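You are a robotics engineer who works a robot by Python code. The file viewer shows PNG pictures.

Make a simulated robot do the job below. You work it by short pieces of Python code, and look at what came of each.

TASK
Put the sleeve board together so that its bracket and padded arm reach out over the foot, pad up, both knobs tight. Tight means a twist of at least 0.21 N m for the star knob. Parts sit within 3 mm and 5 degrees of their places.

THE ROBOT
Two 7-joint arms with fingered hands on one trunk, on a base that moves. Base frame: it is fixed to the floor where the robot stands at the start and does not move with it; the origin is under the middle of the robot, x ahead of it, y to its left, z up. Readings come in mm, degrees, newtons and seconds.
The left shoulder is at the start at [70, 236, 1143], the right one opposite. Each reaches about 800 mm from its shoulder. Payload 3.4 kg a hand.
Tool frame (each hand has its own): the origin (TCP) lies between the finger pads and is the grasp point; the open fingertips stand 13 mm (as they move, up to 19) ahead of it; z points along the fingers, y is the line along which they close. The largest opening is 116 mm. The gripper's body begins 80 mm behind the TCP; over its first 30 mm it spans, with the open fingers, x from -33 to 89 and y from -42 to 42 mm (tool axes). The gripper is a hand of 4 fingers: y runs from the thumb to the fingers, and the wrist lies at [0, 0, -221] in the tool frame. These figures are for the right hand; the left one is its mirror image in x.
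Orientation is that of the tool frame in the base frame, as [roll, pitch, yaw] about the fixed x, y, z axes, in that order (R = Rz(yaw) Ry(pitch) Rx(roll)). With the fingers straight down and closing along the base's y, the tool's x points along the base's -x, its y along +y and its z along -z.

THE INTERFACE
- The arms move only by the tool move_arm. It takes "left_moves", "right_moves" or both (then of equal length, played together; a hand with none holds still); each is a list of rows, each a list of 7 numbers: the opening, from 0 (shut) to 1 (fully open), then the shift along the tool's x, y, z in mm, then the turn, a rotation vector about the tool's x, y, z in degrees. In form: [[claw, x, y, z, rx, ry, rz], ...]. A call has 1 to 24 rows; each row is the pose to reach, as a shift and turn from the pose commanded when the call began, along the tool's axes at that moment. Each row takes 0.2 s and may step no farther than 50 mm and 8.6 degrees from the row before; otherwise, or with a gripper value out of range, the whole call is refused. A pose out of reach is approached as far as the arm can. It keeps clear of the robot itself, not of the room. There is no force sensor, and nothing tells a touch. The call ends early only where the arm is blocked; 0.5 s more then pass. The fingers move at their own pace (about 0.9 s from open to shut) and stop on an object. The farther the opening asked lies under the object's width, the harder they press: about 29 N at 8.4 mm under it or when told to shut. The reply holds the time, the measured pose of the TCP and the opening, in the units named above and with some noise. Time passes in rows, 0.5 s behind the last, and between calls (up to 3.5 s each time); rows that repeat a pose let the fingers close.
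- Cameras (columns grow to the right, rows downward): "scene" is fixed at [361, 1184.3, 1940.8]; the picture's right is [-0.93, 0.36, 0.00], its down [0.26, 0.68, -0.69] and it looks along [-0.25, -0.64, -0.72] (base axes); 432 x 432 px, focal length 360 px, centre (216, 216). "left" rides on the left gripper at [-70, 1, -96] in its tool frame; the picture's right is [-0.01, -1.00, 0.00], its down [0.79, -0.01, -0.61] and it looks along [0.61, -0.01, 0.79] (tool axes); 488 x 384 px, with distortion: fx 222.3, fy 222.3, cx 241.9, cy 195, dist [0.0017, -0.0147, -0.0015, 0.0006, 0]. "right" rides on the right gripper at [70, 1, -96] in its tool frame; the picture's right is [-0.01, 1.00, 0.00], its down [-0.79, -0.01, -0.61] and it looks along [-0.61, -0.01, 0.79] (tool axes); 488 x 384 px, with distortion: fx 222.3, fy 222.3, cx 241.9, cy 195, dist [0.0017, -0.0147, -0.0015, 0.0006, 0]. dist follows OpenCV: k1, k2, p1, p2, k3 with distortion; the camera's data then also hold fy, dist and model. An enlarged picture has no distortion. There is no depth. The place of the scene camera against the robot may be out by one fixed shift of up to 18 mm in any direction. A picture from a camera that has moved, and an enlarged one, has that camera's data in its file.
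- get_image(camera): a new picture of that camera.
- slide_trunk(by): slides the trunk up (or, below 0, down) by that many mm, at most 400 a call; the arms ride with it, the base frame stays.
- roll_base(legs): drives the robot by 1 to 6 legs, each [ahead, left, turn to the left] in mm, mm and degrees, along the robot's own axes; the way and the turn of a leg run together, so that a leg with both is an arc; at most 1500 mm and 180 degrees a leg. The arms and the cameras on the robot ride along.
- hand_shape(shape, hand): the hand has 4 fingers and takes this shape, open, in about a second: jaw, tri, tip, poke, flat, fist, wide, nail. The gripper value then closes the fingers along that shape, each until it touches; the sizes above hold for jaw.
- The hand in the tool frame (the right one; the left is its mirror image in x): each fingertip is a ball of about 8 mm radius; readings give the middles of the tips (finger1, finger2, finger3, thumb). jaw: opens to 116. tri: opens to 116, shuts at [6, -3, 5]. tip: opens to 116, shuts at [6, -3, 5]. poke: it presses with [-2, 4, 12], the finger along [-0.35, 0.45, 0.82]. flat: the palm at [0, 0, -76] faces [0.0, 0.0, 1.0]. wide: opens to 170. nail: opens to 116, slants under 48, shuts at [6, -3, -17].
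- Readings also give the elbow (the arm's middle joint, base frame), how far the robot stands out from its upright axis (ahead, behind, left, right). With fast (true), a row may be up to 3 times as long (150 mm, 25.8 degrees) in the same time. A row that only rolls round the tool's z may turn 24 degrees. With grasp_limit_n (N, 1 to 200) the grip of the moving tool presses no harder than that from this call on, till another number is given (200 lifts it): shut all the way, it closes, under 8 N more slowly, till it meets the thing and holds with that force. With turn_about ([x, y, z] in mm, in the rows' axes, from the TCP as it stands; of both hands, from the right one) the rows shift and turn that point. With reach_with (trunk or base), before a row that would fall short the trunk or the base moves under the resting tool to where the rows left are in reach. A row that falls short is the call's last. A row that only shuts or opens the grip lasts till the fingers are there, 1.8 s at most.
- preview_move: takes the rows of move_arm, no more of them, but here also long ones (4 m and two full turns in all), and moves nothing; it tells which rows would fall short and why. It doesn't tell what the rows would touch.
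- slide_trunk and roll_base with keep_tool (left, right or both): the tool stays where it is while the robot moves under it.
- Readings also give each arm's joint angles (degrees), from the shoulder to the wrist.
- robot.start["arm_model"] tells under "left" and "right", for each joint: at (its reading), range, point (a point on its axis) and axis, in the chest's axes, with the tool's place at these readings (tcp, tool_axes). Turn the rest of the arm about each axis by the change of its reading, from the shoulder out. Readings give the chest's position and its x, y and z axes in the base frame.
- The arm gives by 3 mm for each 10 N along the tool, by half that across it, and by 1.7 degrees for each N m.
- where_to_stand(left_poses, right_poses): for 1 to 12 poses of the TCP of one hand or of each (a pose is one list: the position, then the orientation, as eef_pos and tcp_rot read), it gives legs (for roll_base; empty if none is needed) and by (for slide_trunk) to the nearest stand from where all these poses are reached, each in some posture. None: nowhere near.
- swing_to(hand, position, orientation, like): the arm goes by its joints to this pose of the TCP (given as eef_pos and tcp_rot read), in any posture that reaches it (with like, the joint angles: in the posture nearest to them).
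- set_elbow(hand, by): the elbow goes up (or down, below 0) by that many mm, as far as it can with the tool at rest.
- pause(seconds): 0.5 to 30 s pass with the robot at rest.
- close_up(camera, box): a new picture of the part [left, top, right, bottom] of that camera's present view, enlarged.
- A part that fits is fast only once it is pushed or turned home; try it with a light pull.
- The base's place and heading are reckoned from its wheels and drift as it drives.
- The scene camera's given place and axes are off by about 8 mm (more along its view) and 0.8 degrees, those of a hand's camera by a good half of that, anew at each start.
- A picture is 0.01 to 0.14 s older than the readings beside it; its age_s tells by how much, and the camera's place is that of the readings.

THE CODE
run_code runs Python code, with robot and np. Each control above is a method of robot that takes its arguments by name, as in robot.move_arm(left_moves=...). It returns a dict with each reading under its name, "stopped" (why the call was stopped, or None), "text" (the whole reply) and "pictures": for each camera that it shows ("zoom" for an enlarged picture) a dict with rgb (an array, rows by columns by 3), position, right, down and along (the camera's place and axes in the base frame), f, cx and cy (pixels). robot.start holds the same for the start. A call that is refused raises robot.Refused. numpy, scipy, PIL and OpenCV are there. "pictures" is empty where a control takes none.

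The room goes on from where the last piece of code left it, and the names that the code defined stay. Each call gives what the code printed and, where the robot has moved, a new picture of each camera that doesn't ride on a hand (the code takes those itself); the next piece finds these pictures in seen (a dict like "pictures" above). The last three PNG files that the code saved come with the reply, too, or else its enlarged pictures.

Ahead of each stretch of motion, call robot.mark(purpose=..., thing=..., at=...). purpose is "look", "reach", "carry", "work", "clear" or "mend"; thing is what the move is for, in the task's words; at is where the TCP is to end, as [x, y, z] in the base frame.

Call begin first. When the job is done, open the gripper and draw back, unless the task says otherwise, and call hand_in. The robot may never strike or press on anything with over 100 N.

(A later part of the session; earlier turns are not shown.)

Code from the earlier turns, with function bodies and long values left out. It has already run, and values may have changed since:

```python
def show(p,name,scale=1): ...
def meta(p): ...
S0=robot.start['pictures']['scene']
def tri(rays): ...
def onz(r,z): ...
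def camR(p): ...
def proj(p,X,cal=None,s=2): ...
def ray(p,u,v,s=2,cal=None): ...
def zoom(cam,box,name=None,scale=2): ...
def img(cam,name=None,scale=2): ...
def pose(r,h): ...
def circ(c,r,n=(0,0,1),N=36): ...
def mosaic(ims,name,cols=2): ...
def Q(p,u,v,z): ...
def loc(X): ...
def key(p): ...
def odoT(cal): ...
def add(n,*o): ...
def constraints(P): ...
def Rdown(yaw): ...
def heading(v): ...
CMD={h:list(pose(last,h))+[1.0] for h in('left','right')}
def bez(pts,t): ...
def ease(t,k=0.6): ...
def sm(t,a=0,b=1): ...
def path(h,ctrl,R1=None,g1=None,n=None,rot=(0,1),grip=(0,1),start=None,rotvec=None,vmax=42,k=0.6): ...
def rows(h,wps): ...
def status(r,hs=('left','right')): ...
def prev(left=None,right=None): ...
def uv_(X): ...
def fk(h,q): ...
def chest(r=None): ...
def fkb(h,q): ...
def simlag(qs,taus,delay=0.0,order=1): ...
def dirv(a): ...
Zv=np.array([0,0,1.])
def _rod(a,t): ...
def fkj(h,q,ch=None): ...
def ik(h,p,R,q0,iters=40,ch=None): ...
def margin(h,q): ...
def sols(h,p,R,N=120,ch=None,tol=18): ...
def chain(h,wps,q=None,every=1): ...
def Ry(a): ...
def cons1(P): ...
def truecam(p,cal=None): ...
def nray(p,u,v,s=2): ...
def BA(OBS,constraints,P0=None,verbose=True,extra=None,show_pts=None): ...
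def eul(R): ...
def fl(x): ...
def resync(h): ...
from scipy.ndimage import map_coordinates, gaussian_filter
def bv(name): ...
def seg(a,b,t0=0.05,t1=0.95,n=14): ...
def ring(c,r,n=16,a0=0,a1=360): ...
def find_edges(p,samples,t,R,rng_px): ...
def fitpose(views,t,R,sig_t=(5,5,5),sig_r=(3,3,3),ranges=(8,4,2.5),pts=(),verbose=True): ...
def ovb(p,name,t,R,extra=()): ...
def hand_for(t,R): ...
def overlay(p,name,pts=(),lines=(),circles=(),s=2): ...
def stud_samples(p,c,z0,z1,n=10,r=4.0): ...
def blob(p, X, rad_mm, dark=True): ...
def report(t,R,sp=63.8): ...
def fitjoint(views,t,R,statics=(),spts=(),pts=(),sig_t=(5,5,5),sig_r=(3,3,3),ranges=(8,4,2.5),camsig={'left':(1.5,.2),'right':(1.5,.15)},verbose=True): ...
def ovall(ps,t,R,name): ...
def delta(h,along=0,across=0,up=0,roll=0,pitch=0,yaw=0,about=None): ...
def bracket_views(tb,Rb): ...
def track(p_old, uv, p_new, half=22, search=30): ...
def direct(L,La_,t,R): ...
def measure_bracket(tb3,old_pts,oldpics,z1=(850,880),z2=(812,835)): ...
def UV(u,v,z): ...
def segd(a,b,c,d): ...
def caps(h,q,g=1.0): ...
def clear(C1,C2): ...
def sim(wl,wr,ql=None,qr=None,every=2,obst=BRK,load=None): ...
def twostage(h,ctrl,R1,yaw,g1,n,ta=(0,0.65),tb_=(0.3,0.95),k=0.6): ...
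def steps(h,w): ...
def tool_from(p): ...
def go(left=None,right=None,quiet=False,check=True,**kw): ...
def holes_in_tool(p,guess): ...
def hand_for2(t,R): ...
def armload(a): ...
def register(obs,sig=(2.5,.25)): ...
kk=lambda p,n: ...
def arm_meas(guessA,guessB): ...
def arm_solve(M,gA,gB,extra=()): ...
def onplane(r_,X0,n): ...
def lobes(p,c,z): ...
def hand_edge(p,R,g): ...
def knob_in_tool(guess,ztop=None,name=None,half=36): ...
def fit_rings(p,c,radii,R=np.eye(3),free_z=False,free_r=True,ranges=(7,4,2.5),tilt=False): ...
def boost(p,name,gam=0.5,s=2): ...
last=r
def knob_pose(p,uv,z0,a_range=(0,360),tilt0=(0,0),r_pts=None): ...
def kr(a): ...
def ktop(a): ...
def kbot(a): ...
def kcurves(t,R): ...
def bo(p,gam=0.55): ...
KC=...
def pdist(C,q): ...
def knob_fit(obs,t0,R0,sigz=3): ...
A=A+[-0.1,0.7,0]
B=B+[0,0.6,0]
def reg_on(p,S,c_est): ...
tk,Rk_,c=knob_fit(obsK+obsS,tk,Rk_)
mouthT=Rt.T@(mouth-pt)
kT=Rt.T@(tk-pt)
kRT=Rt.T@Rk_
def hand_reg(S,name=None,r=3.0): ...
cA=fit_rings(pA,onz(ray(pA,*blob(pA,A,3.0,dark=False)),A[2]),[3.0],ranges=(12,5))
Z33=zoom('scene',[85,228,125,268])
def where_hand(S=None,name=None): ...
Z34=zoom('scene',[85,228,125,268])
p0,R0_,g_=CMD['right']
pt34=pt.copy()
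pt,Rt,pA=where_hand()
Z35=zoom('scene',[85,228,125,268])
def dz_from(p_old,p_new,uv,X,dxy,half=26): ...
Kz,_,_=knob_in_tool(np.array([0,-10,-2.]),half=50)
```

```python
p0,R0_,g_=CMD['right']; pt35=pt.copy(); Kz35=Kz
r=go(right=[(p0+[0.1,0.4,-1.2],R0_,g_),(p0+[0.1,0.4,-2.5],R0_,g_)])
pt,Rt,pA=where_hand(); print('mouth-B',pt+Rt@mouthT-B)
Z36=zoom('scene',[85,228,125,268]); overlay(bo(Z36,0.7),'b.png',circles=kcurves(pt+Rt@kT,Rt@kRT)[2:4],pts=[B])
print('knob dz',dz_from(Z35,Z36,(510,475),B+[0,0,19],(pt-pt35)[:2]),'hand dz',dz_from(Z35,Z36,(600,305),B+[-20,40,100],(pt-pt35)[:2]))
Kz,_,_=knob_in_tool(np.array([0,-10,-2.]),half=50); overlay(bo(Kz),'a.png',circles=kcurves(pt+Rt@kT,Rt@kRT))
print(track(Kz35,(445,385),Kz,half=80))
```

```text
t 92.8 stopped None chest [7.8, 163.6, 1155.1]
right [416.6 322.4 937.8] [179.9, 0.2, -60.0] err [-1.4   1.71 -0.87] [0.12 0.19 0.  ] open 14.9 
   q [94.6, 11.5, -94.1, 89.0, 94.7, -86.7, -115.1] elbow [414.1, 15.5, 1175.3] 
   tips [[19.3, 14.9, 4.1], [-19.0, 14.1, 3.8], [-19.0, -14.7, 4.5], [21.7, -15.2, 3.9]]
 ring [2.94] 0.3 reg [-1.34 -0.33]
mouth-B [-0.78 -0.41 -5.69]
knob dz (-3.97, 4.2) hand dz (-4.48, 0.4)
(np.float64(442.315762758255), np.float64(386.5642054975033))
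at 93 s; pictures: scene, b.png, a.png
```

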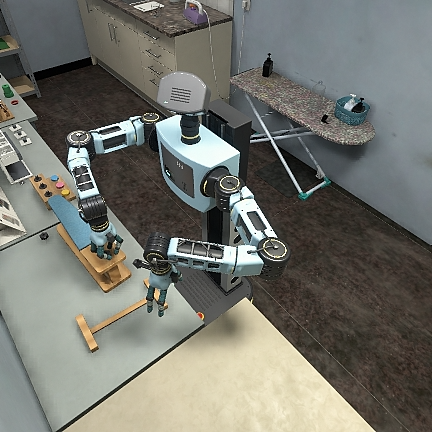

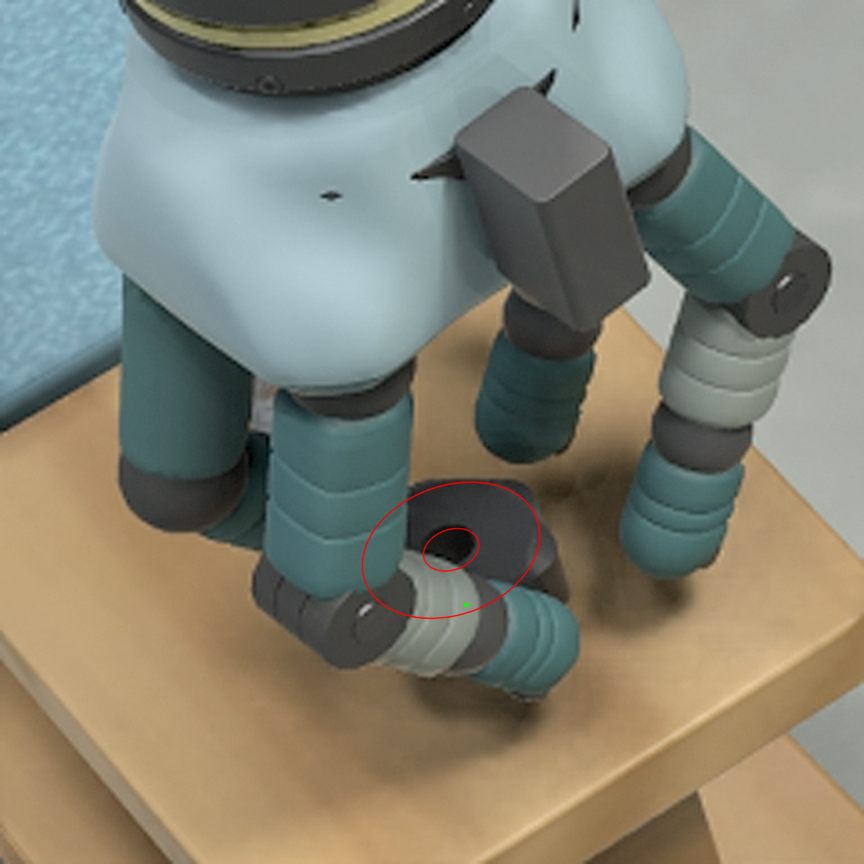

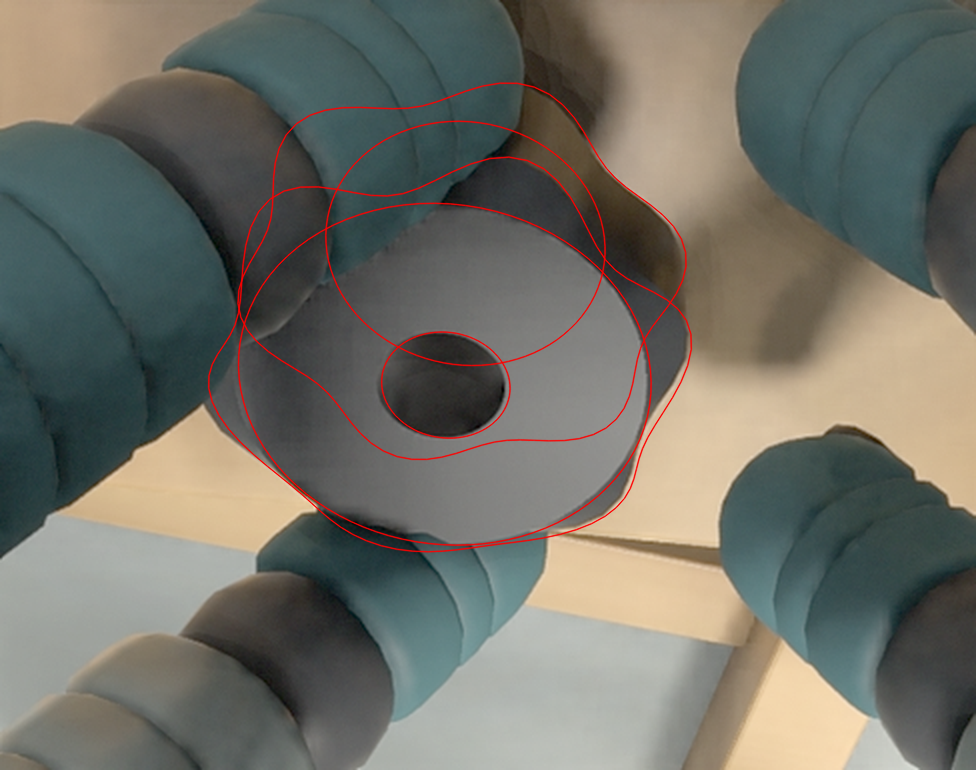

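```python
p0,R0_,g_=CMD['right']; pt36=pt.copy(); Kz36=Kz
r=go(right=[(p0+[0.4,0.2,-1.2],R0_,g_),(p0+[0.4,0.2,-2.5],R0_,g_)])
pt,Rt,pA=where_hand(); print('mouth-B',pt+Rt@mouthT-B)
Z37=zoom('scene',[85,228,125,268]); overlay(bo(Z37,0.7),'b.png',circles=kcurves(pt+Rt@kT,Rt@kRT)[2:4],pts=[B])
print('knob dz',dz_from(Z36,Z37,(520,495),B+[0,0,19],(pt-pt36)[:2]),'hand dz',dz_from(Z36,Z37,(605,325),B+[-20,40,100],(pt-pt36)[:2]))
Kz,_,_=knob_in_tool(np.array([0,-10,-2.]),half=50); overlay(bo(Kz),'a.png',circles=kcurves(pt+Rt@kT,Rt@kRT))
print(track(Kz35,(445,385),Kz,half=80))
```

```text
t 93.7 stopped None chest [8.1, 164.2, 1154.8]
right [418.3 322.4 934.2] [179.8, 0.2, -59.9] err [-0.1   1.51 -1.97] [0.07 0.27 0.1 ] open 13.8 
   q [94.3, 11.3, -94.3, 88.5, 94.4, -86.5, -115.5] elbow [412.5, 14.3, 1173.5] 
   tips [[19.2, 13.5, 3.6], [-18.9, 12.5, 4.3], [-19.0, -14.7, 4.5], [21.1, -14.7, 5.1]]
 ring [2.94] 0.3 reg [-1.32  0.43]
mouth-B [-0.18  0.56 -8.7 ]
knob dz (0.51, 38.5) hand dz (-4.01, 11.7)
(np.float64(446.14295126497746), np.float64(388.1928019821644))
at 94 s; pictures: scene, b.png, a.png
```

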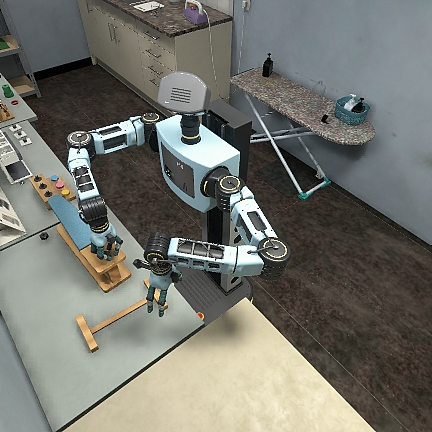

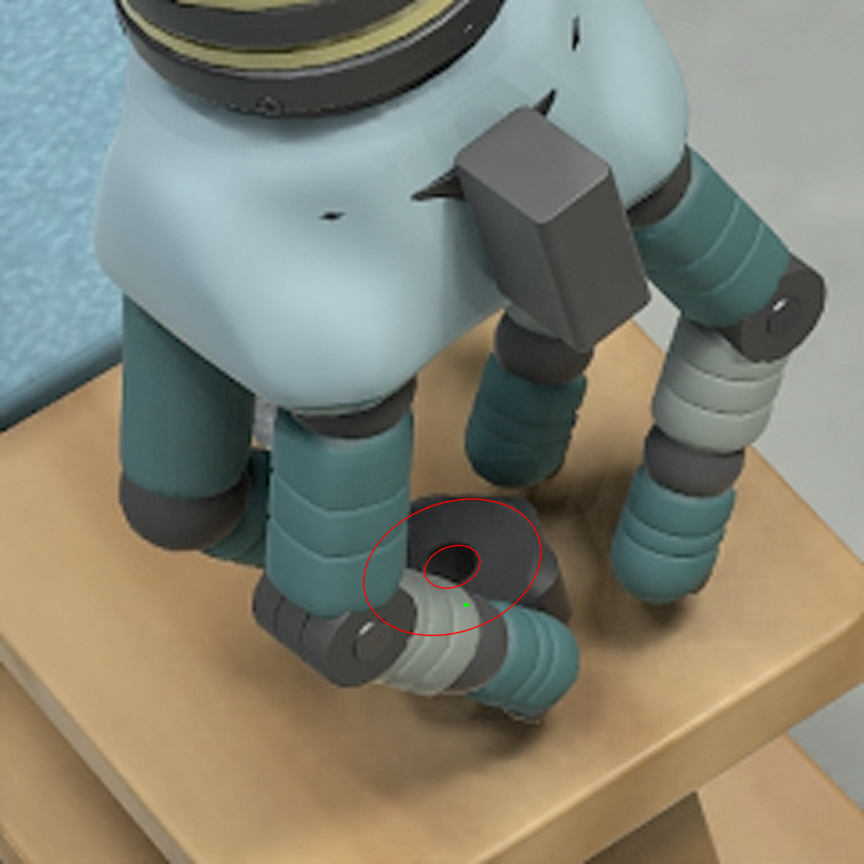

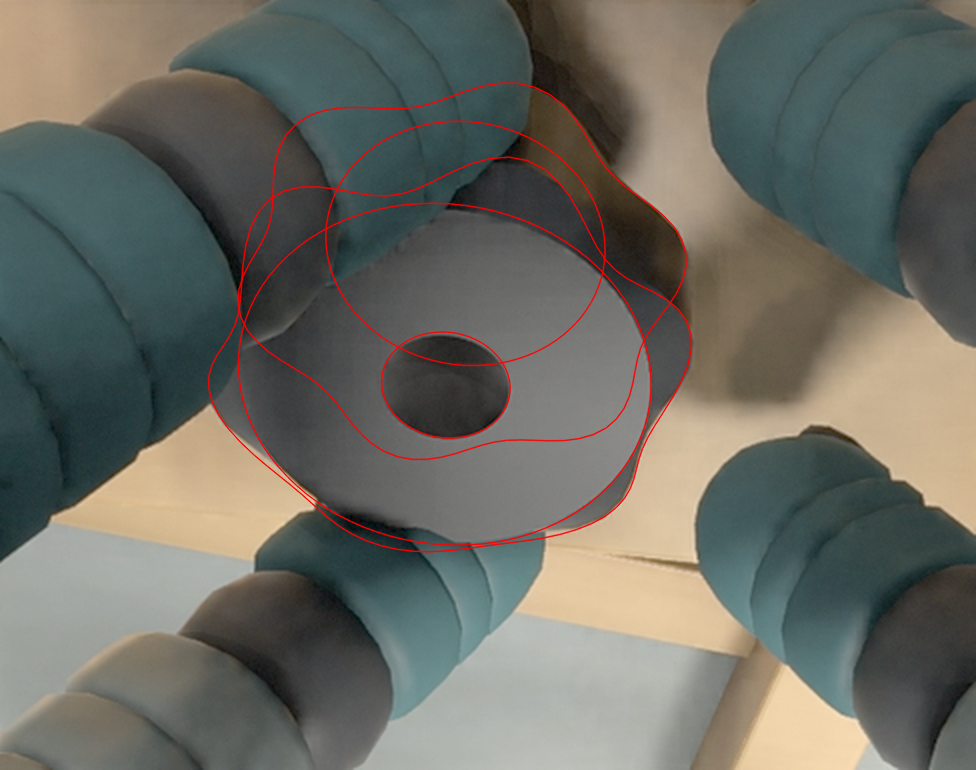

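```python
p0,R0_,g_=CMD['right']; pt37=pt.copy(); Kz37=Kz
r=go(right=[(p0+[0.1,-0.3,-1.0],R0_,g_),(p0+[0.1,-0.3,-2.0],R0_,g_)])
pt,Rt,pA=where_hand(); print('mouth-B',pt+Rt@mouthT-B)
Z38=zoom('scene',[85,228,125,268]); overlay(bo(Z38,0.7),'b.png',circles=kcurves(pt+Rt@kT,Rt@kRT)[2:4],pts=[B])
print('hand dz',dz_from(Z37,Z38,(605,345),B+[-20,40,100],(pt-pt37)[:2]))
Kz,_,_=knob_in_tool(np.array([0,-10,-2.]),half=50); overlay(bo(Kz),'a.png',circles=kcurves(pt+Rt@kT,Rt@kRT))
print(track(Kz35,(445,385),Kz,half=80))
```

```text
t 94.2 stopped None chest [8.0, 164.6, 1154.8]
right [418.4 322.3 933.9] [179.9, 0.2, -59.9] err [-0.1   1.71 -0.27] [0.12 0.19 0.1 ] open 13.8 
   q [94.2, 11.5, -94.3, 88.7, 94.3, -86.4, -115.5] elbow [412.5, 14.3, 1173.5] 
   tips [[19.2, 13.5, 3.6], [-18.9, 12.5, 4.3], [-19.0, -14.7, 4.5], [21.1, -14.7, 5.1]]
 ring [2.93] 0.26 reg [-1.27  0.43]
mouth-B [-0.09  0.56 -8.95]
hand dz (-0.01, -0.4)
(np.float64(446.7944474220276), np.float64(390.1485019624233))
at 94 s; pictures: scene, b.png, a.png
```

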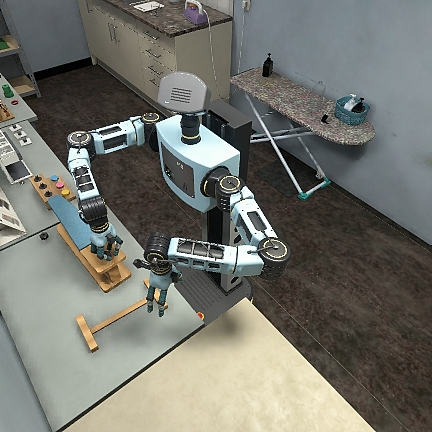

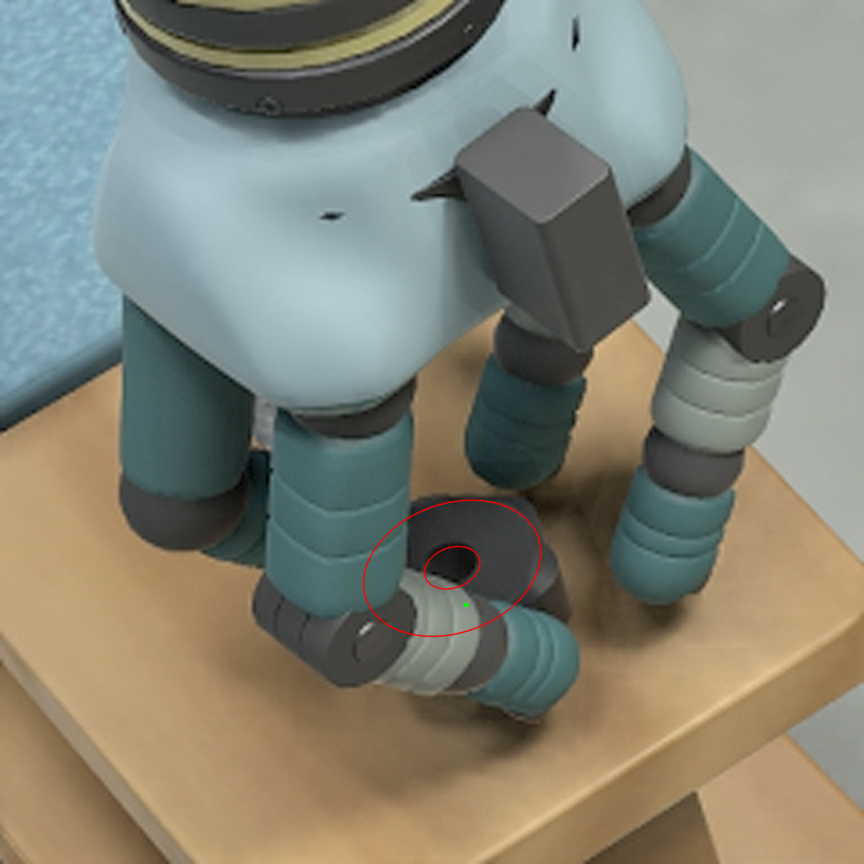

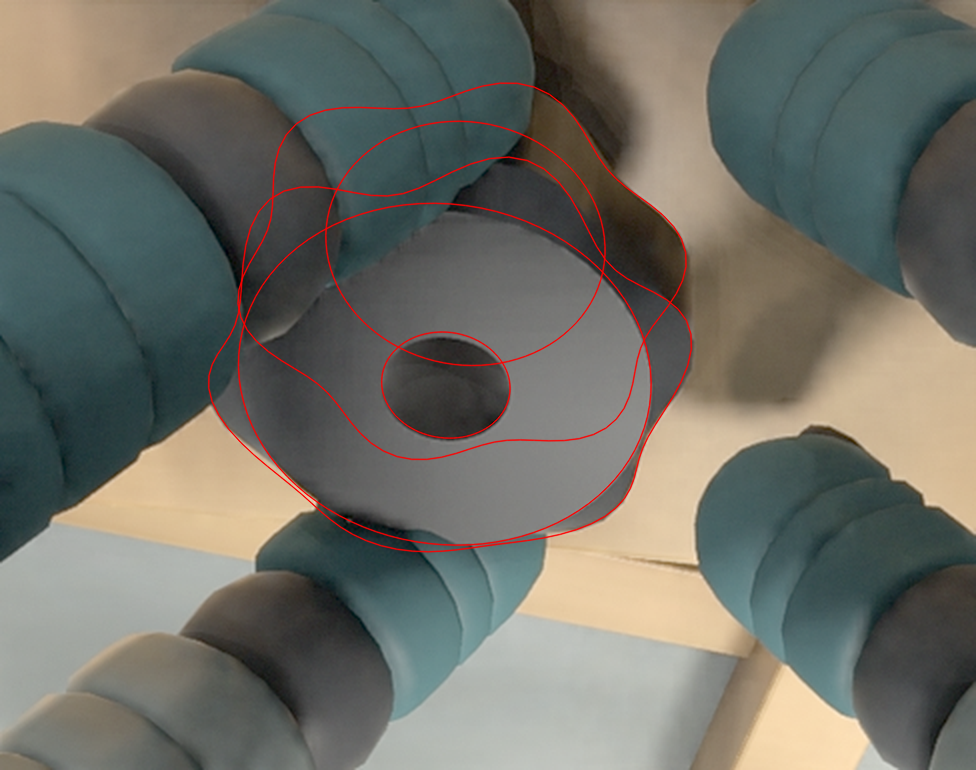

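```python
p0,R0_,g_=CMD['right']; axp=p0+R0_@np.array([1.75,-12.85,0]); pt38=pt.copy()
def orbit(p0,R0_,axp,deg,dz,g,n):
    out=[]
    for i in range(1,n+1):
        s=ease(i/n,0.3); Q_=_rod(Zv,-np.radians(deg*s)); out.append((axp+Q_@(p0-axp)+[0,0,dz*s],Q_@R0_,g))
    return out
w=orbit(p0,R0_,axp,98,-0.6,g_,14); print(steps('right',w))
robot.mark(purpose='work',thing='star knob',at=fl(w[-1][0]))
r=go(right=w)
R39=img('right','c.png'); Kz,pt,Rt=knob_in_tool(np.array([0,-10,-2.]),half=50); overlay(bo(Kz),'a.png',circles=kcurves(pt+Rt@kT,Rt@kRT))
Z39=zoom('scene',[82,228,132,278]); overlay(bo(Z39,0.7),'b.png',pts=[A,B])
```

```text
(np.float64(1.816406246809221), np.float64(8.028571428571443))
t 97.6 stopped None chest [8.7, 164.1, 1149.1]
right [427.7 338.4 933.3] [-179.9, -0.5, -157.8] err [ 0.39  0.33 -0.27] [-0.28  0.43  0.2 ] open 14.8 
   q [97.6, 7.2, -97.7, 82.1, 98.6, -84.5, -20.5] elbow [406.4, 33.8, 1182.6] 
   tips [[19.4, 15.0, 3.9], [-19.5, 13.5, 3.8], [-18.8, -11.9, 3.7], [21.0, -13.1, 4.0]]
at 98 s; pictures: scene, c.png, a.png, b.png
```

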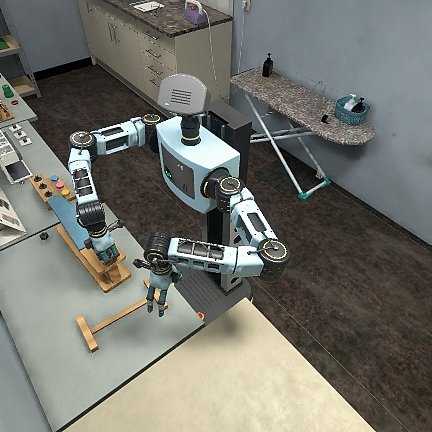

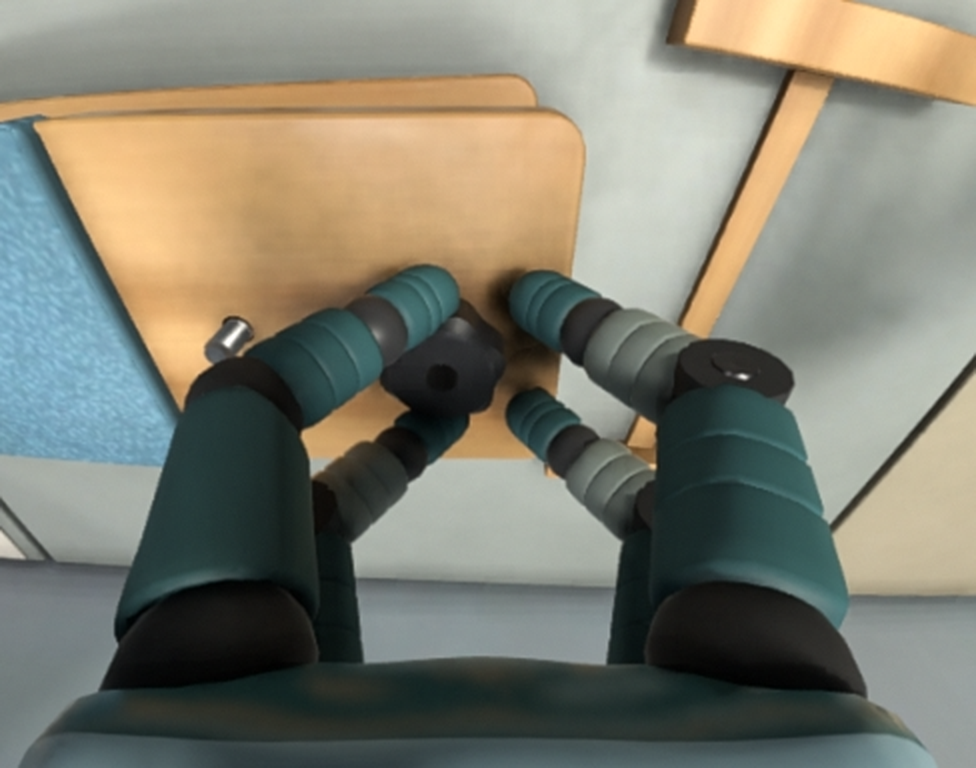

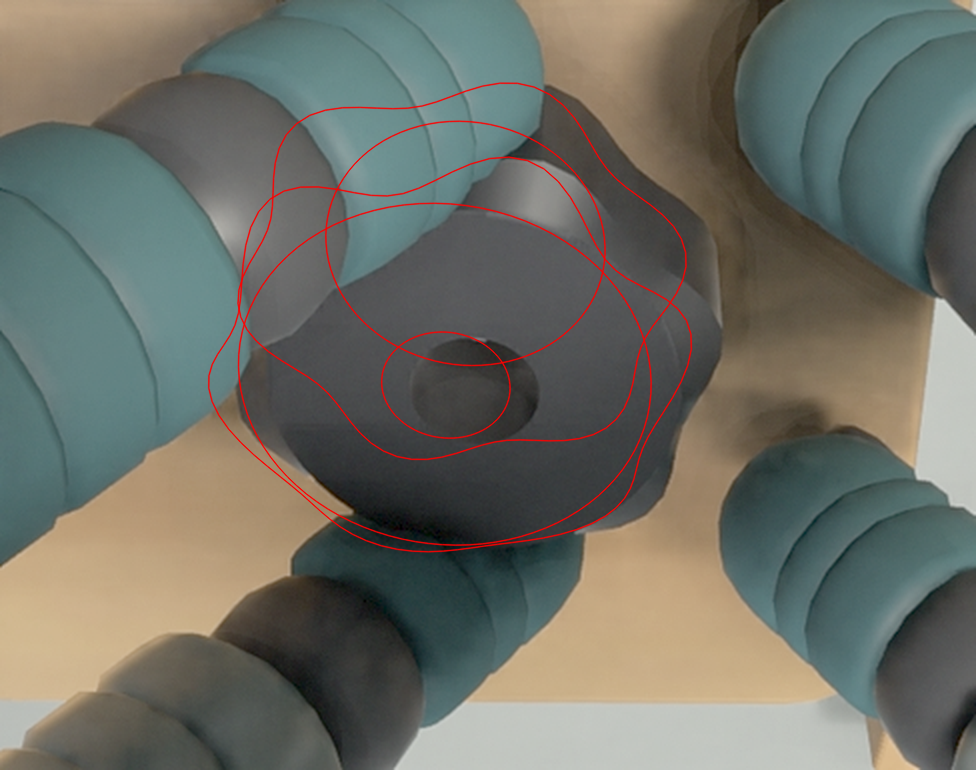

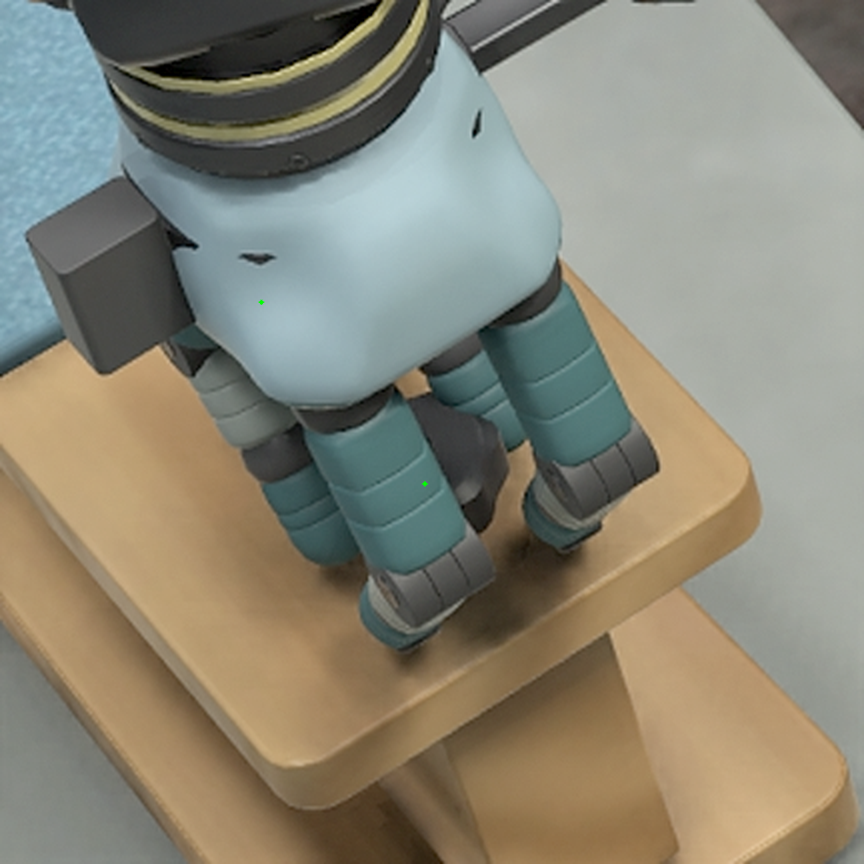

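```python
p0,R0_,g_=CMD['right']; Zref=Z39
pe=p0+R0_@np.array([1.6,-10.9,3.0])
w=path('right',[pe],None,0.34,n=7,k=0.3,grip=(0,0.4))
robot.mark(purpose='mend',thing='star knob',at=fl(pe))
r=go(right=w)
R40=img('right','c.png'); Kz,pt,Rt=knob_in_tool(np.array([0,-5,-2.]),half=60); boost(Kz,'a.png',0.6)
Z40=zoom('scene',[82,228,132,278],'b.png'); print(track(Zref,(830,800),Z40,half=30,search=60))
```

```text
t 99.2 stopped None chest [8.6, 162.4, 1149.2]
right [429.7 328.9 928.9] [180.0, -0.3, -157.8] err [-0.21  1.53 -1.67] [-0.11  0.28  0.2 ] open 39.7 
   q [97.3, 9.4, -98.0, 84.6, 97.9, -83.9, -20.2] elbow [407.3, 23.9, 1182.5] 
   tips [[18.6, 28.7, 4.5], [-18.5, 28.5, 4.7], [-18.9, -27.3, 5.2], [17.7, -28.9, 5.4]]
(np.float64(829.9990859611426), np.float64(799.9242136478424))
at 99 s; pictures: scene, c.png, a.png, b.png
```

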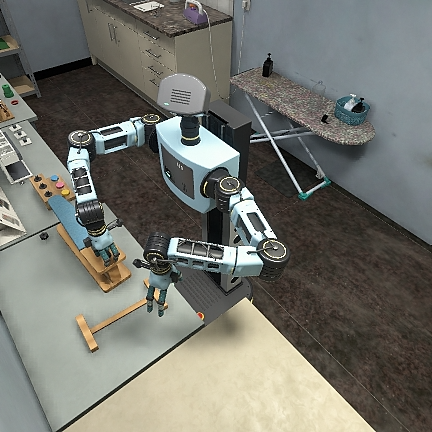

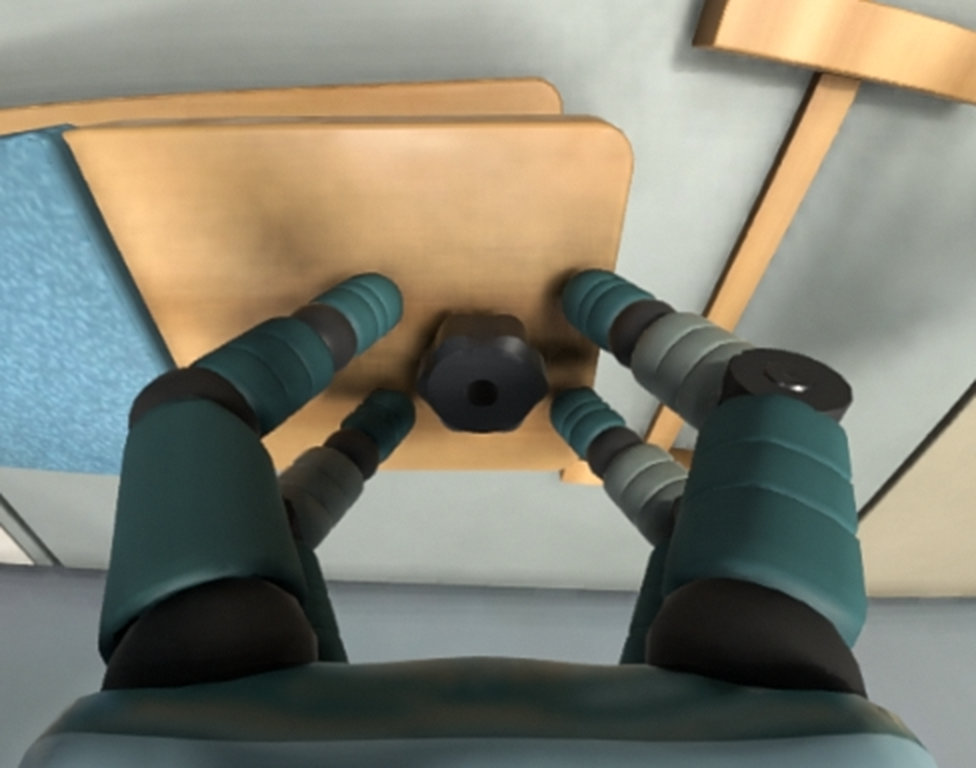

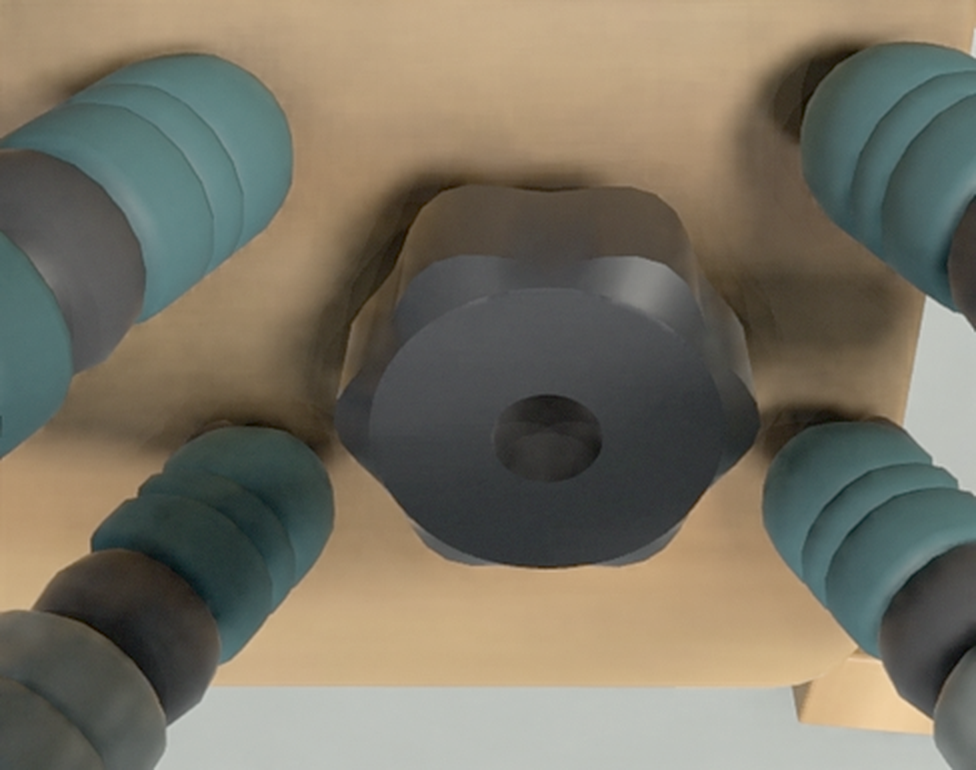

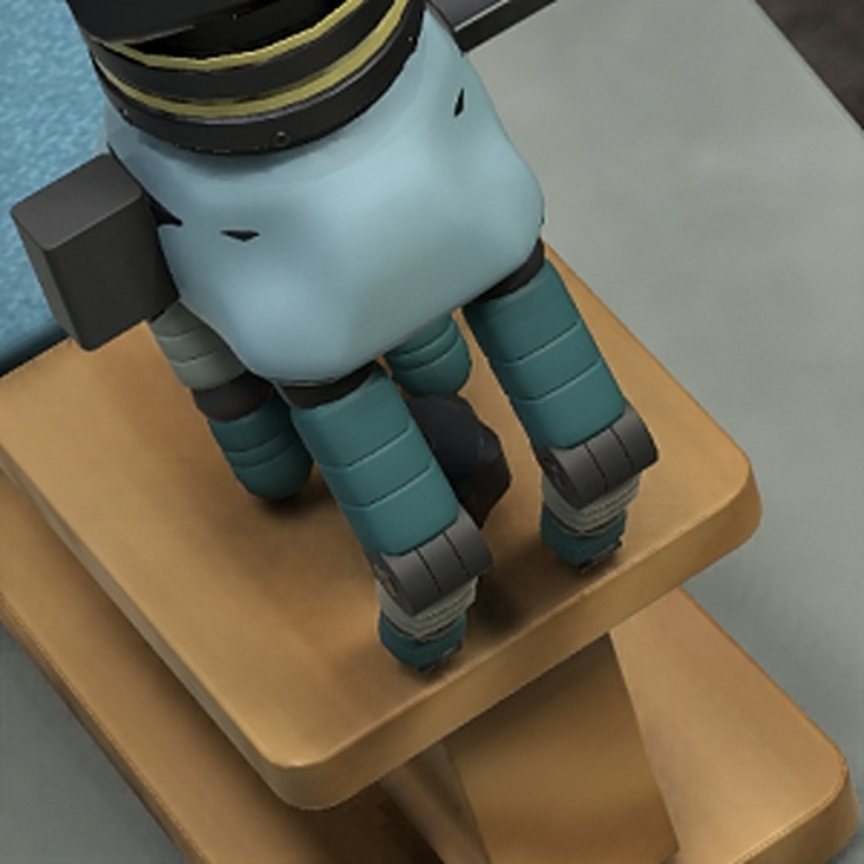

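```python
def curve_samples(f,a0=0,a1=360,n=48):
    out=[]
    for a in np.linspace(a0,a1,n,endpoint=False):
        T=f(a+0.5)-f(a-0.5); out.append((f(a),T/np.linalg.norm(T)))
    return out
def see_knob(guess=(0,0,-4.),name=None,phase0=None):
    p,pt,Rt=knob_in_tool(np.array(guess,float),half=46); q=bo(p,0.55); q.pop('_f',None)
    # coarse search for the top face, then edge fit
    I=gaussian_filter(q['rgb'].astype(float).mean(2),1.2); gy,gx=np.gradient(I); G=np.hypot(gx,gy); G=np.minimum(G,np.percentile(G,93))
    def score(C): uv=proj(q,C,s=1)-0.5; return map_coordinates(G,[uv[:,1],uv[:,0]],order=1,mode='nearest').mean()
    Cc=np.r_[KC['ring'][::3],KC['hole'][::3]]; best=(-1,None)
    for dx in np.arange(-5,5.1,0.4):
        for dy in np.arange(-4,4.1,0.4):
            c=pt+Rt@(np.array(guess)+[dx,dy,0]); s=score(Cc+c)
            if s>best[0]: best=(s,c)
    c,_,_,e=fit_rings(q,best[1],[4.35,13.95],free_z=True,free_r=False,ranges=(5,3,2))
    hx=heading(Rt[:,0]); sc=[]
    for ph in np.arange(0,60,1.0):
        Rk=_rod(Zv,np.radians(hx+ph)); Ct=KC['top']@Rk.T; Cb=KC['bot']@Rk.T
        sc.append(score(np.r_[Ct,Cb[Cb@Rt[:,0]>6]]+c))
    ph=float(np.argmax(gaussian_filter(np.array(sc),1,mode='wrap'))); ph=(ph+30)%60-30
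    kt=Rt.T@(c-pt); print(' knob top in tool',kt,'lobe phase (ccw from x)',ph,'fit',round(e,2),'top z',round(c[2],1))
    if name: overlay(q,name,circles=kcurves(c,_rod(Zv,np.radians(hx+ph)))[:4])
    return kt,ph,c
kt,ph,c=see_knob((0,0,-9.),'a.png')
print([l for l in last['text'].split('\n') if 'allow' in l])
```

```text
knob top in tool [  0.82  -0.18 -10.32] lobe phase (ccw from x) 29.0 fit 0.11 top z 940.0
["right joints allow a turn about the tool's z of: [220.0, -150.0]"]
at 99 s; pictures: a.png
```

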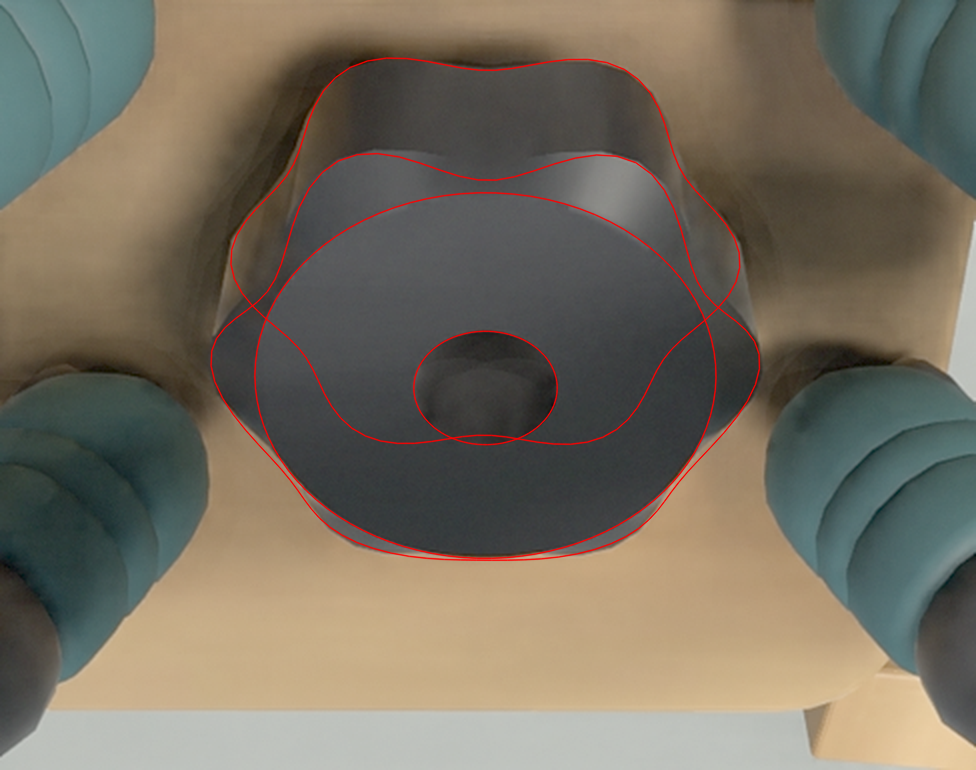

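```python
def roll(p,R,deg,g,step=22.5):
    n=int(np.ceil(abs(deg)/step)); return [(p,R@_rod(Zv,np.radians(deg*(i+1)/n)),g) for i in range(n)]
p0,R0_,g_=CMD['right']; p1=p0+R0_@np.array([0.8,-0.2,-6.5])
w=[(p1,R0_,0.25)]+roll(p1,R0_,-89,0.25)
robot.mark(purpose='reach',thing='star knob',at=fl(p1))
r=go(right=w)
kt,ph,c=see_knob((0,0,-3.5),'a.png')
```

```text
t 100.8 stopped None chest [8.7, 164.0, 1153.0]
right [429.3 327.2 937.4] [179.6, 0.2, -69.2] err [0.06 0.32 0.33] [ 0.04  0.45 -0.2 ] open 28.9 
   q [96.1, 10.0, -95.9, 84.9, 96.7, -85.6, -108.9] elbow [412.8, 20.9, 1179.6] 
   tips [[18.9, 22.3, 3.7], [-18.9, 22.7, 5.2], [-19.5, -22.6, 5.4], [18.6, -22.4, 5.3]]
 knob top in tool [ 0.24 -0.37 -2.12] lobe phase (ccw from x) 0.0 fit 0.12 top z 938.1
at 101 s; pictures: scene, a.png
```

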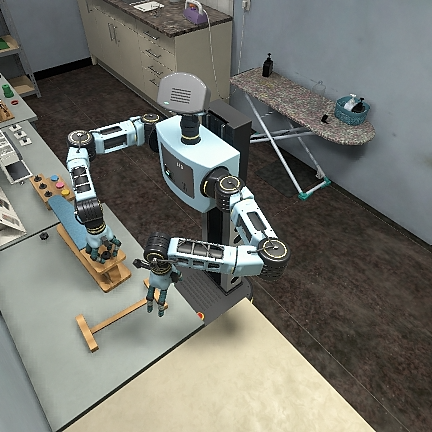

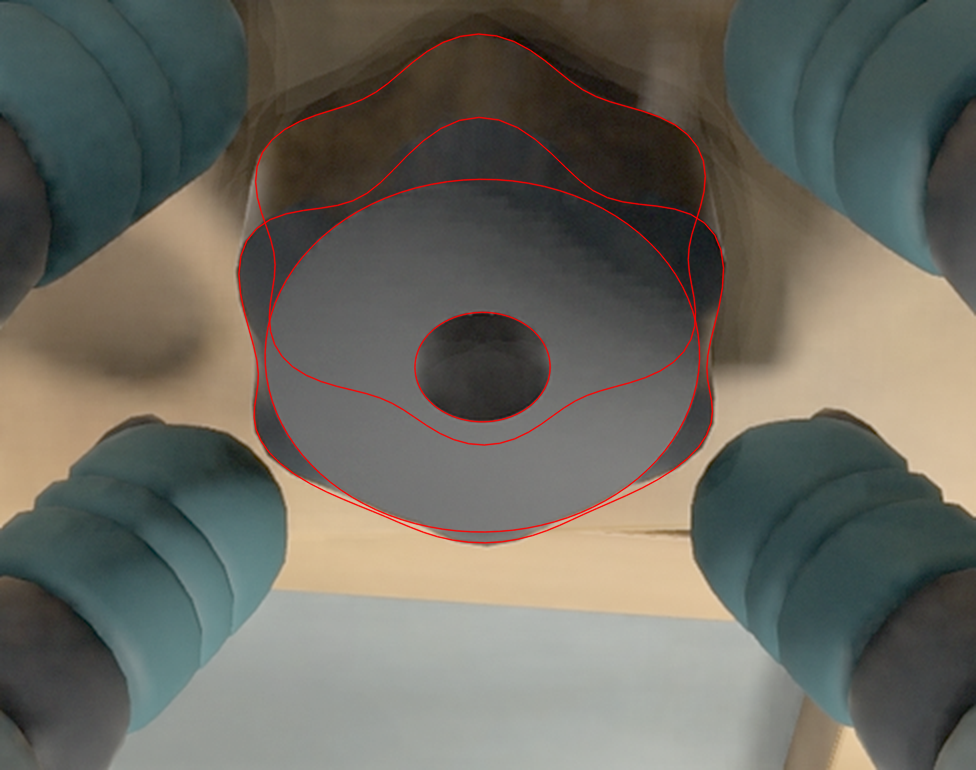

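```python
def scene_knob(S,z0,name=None):
    c=proj(S0,np.r_[S[:2],z0],s=1); p=zoom('scene',[c[0]-12,c[1]-12,c[0]+12,c[1]+12]); q=bo(p,0.6)
    I=gaussian_filter(q['rgb'].astype(float).mean(2),2); gy,gx=np.gradient(I); G=np.hypot(gx,gy)
    best=(-1,)
    for dz in np.arange(-5,3,0.05):
        for dx in np.arange(-1.2,1.21,0.1):
            uv=proj(q,KC['hole'][::2]+np.r_[S[:2],z0]+[dx,0,dz],s=1)-0.5; s=np.sqrt(map_coordinates(G,[uv[:,1],uv[:,0]],order=1)).mean()
            if s>best[0]: best=(s,dz,dx)
    c=np.r_[S[:2],z0]+[best[2],0,best[1]]; print(' scene: knob top z %.2f dx %.1f'%(c[2],best[2]))
    if name: overlay(q,name,circles=[KC['hole']+c,KC['ring']+c])
    return c[2]
zk=scene_knob(B,940,'b.png')
p0,R0_,g_=CMD['right']; p1=p0+R0_@np.array([0.2,-0.3,1.0])
robot.mark(purpose='work',thing='star knob',at=fl(p1))
r=go(right=[(p1,R0_,0.12),(p1,R0_,0.02)])
Kz,pt,Rt=knob_in_tool(np.array([0,0,-3.]),half=50); boost(Kz,'a.png',0.6)
```

```text
scene: knob top z 940.20 dx 0.2
t 102.2 stopped None chest [8.9, 163.8, 1152.9]
right [429.  327.4 934.7] [179.6, 0.3, -69.2] err [-0.6   0.6  -1.37] [ 0.14  0.48 -0.2 ] open 8.3 
   q [95.9, 10.0, -96.0, 84.9, 96.5, -85.3, -108.8] elbow [411.5, 21.0, 1180.5] 
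   tips [[19.1, 8.1, 3.3], [-18.4, 10.8, 3.9], [-18.8, -11.9, 3.6], [20.0, -5.2, 0.8]]
at 102 s; pictures: scene, b.png, a.png
```

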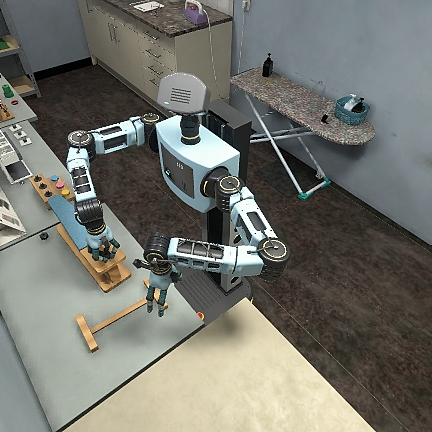

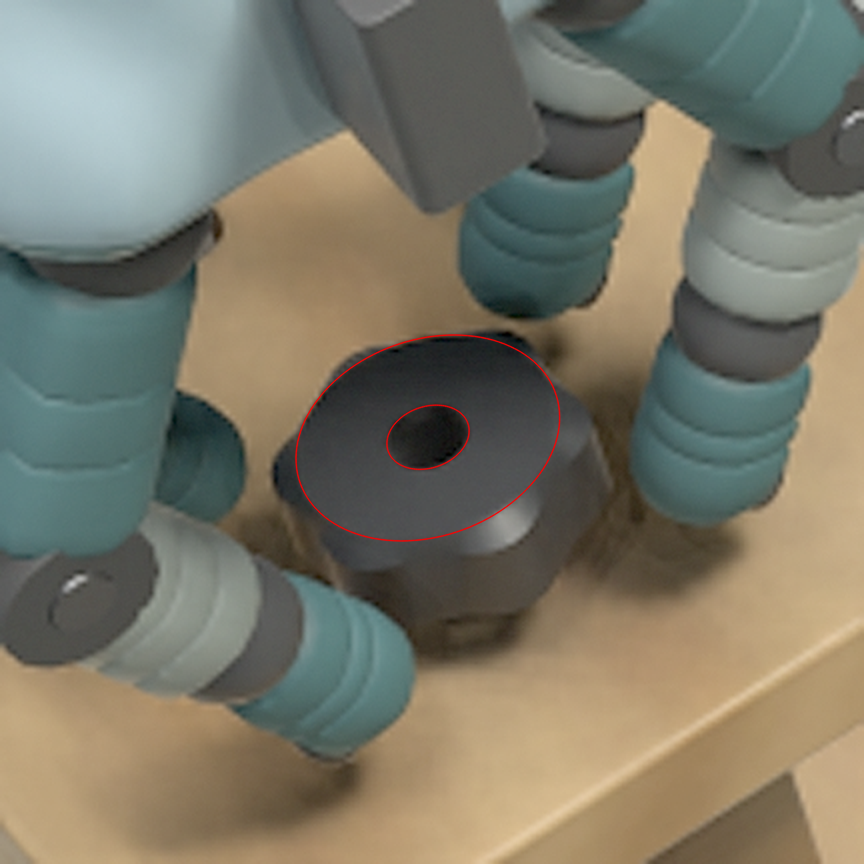

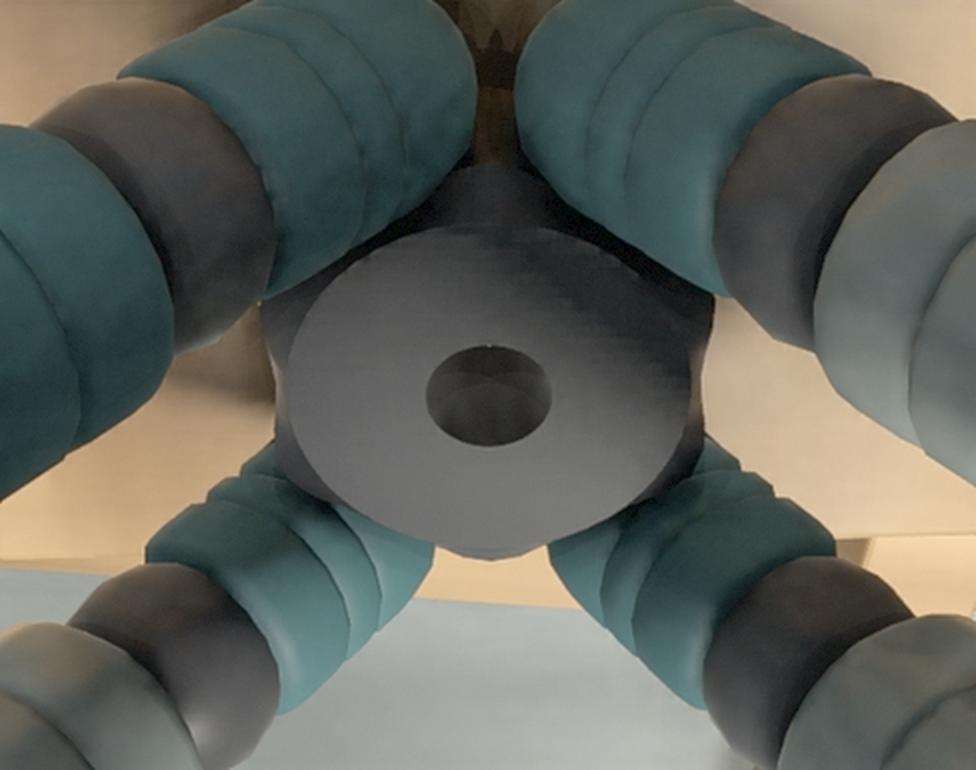

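```python
p0,R0_,g_=CMD['right']
w=roll(p0,R0_,260,g_)
r=go(right=w)
Kz,pt,Rt=knob_in_tool(np.array([0,0,-3.]),half=50); boost(Kz,'c.png',0.6)
p0,R0_,g_=CMD['right']
r=go(right=[(p0,R0_,0.25)])
kt,ph,c=see_knob((0,0,-3.5),'a.png')
```

```text
t 105.3 stopped None chest [9.7, 163.2, 1152.8]
right [429.  327.8 934.3] [-179.9, 0.7, 31.3] err [-0.6   1.   -1.77] [-0.28  0.65  0.3 ] open 7.4 
   q [104.2, 8.2, -105.9, 84.5, 106.1, -78.0, 149.0] elbow [405.2, 28.4, 1215.0] 
   tips [[19.1, 7.3, 2.0], [-19.0, 9.8, 3.4], [-18.8, -11.9, 3.6], [20.9, -1.1, -0.1]]
t 106.6 stopped None chest [8.7, 163.1, 1153.2]
right [429.3 329.6 935.2] [-179.9, 0.1, 31.0] err [-0.3   2.8  -0.87] [ 0.03  0.14 -0.  ] open 28.4 
   q [104.3, 8.2, -105.9, 84.7, 105.8, -77.8, 149.5] elbow [401.7, 29.0, 1213.4] 
   tips [[18.4, 22.5, 5.1], [-18.3, 23.4, 5.0], [-18.2, -22.7, 4.7], [17.7, -22.8, 5.4]]
 knob top in tool [ 0.5  -0.35 -3.72] lobe phase (ccw from x) -4.0 fit 0.17 top z 939.2
at 107 s; pictures: scene, c.png, a.png
```

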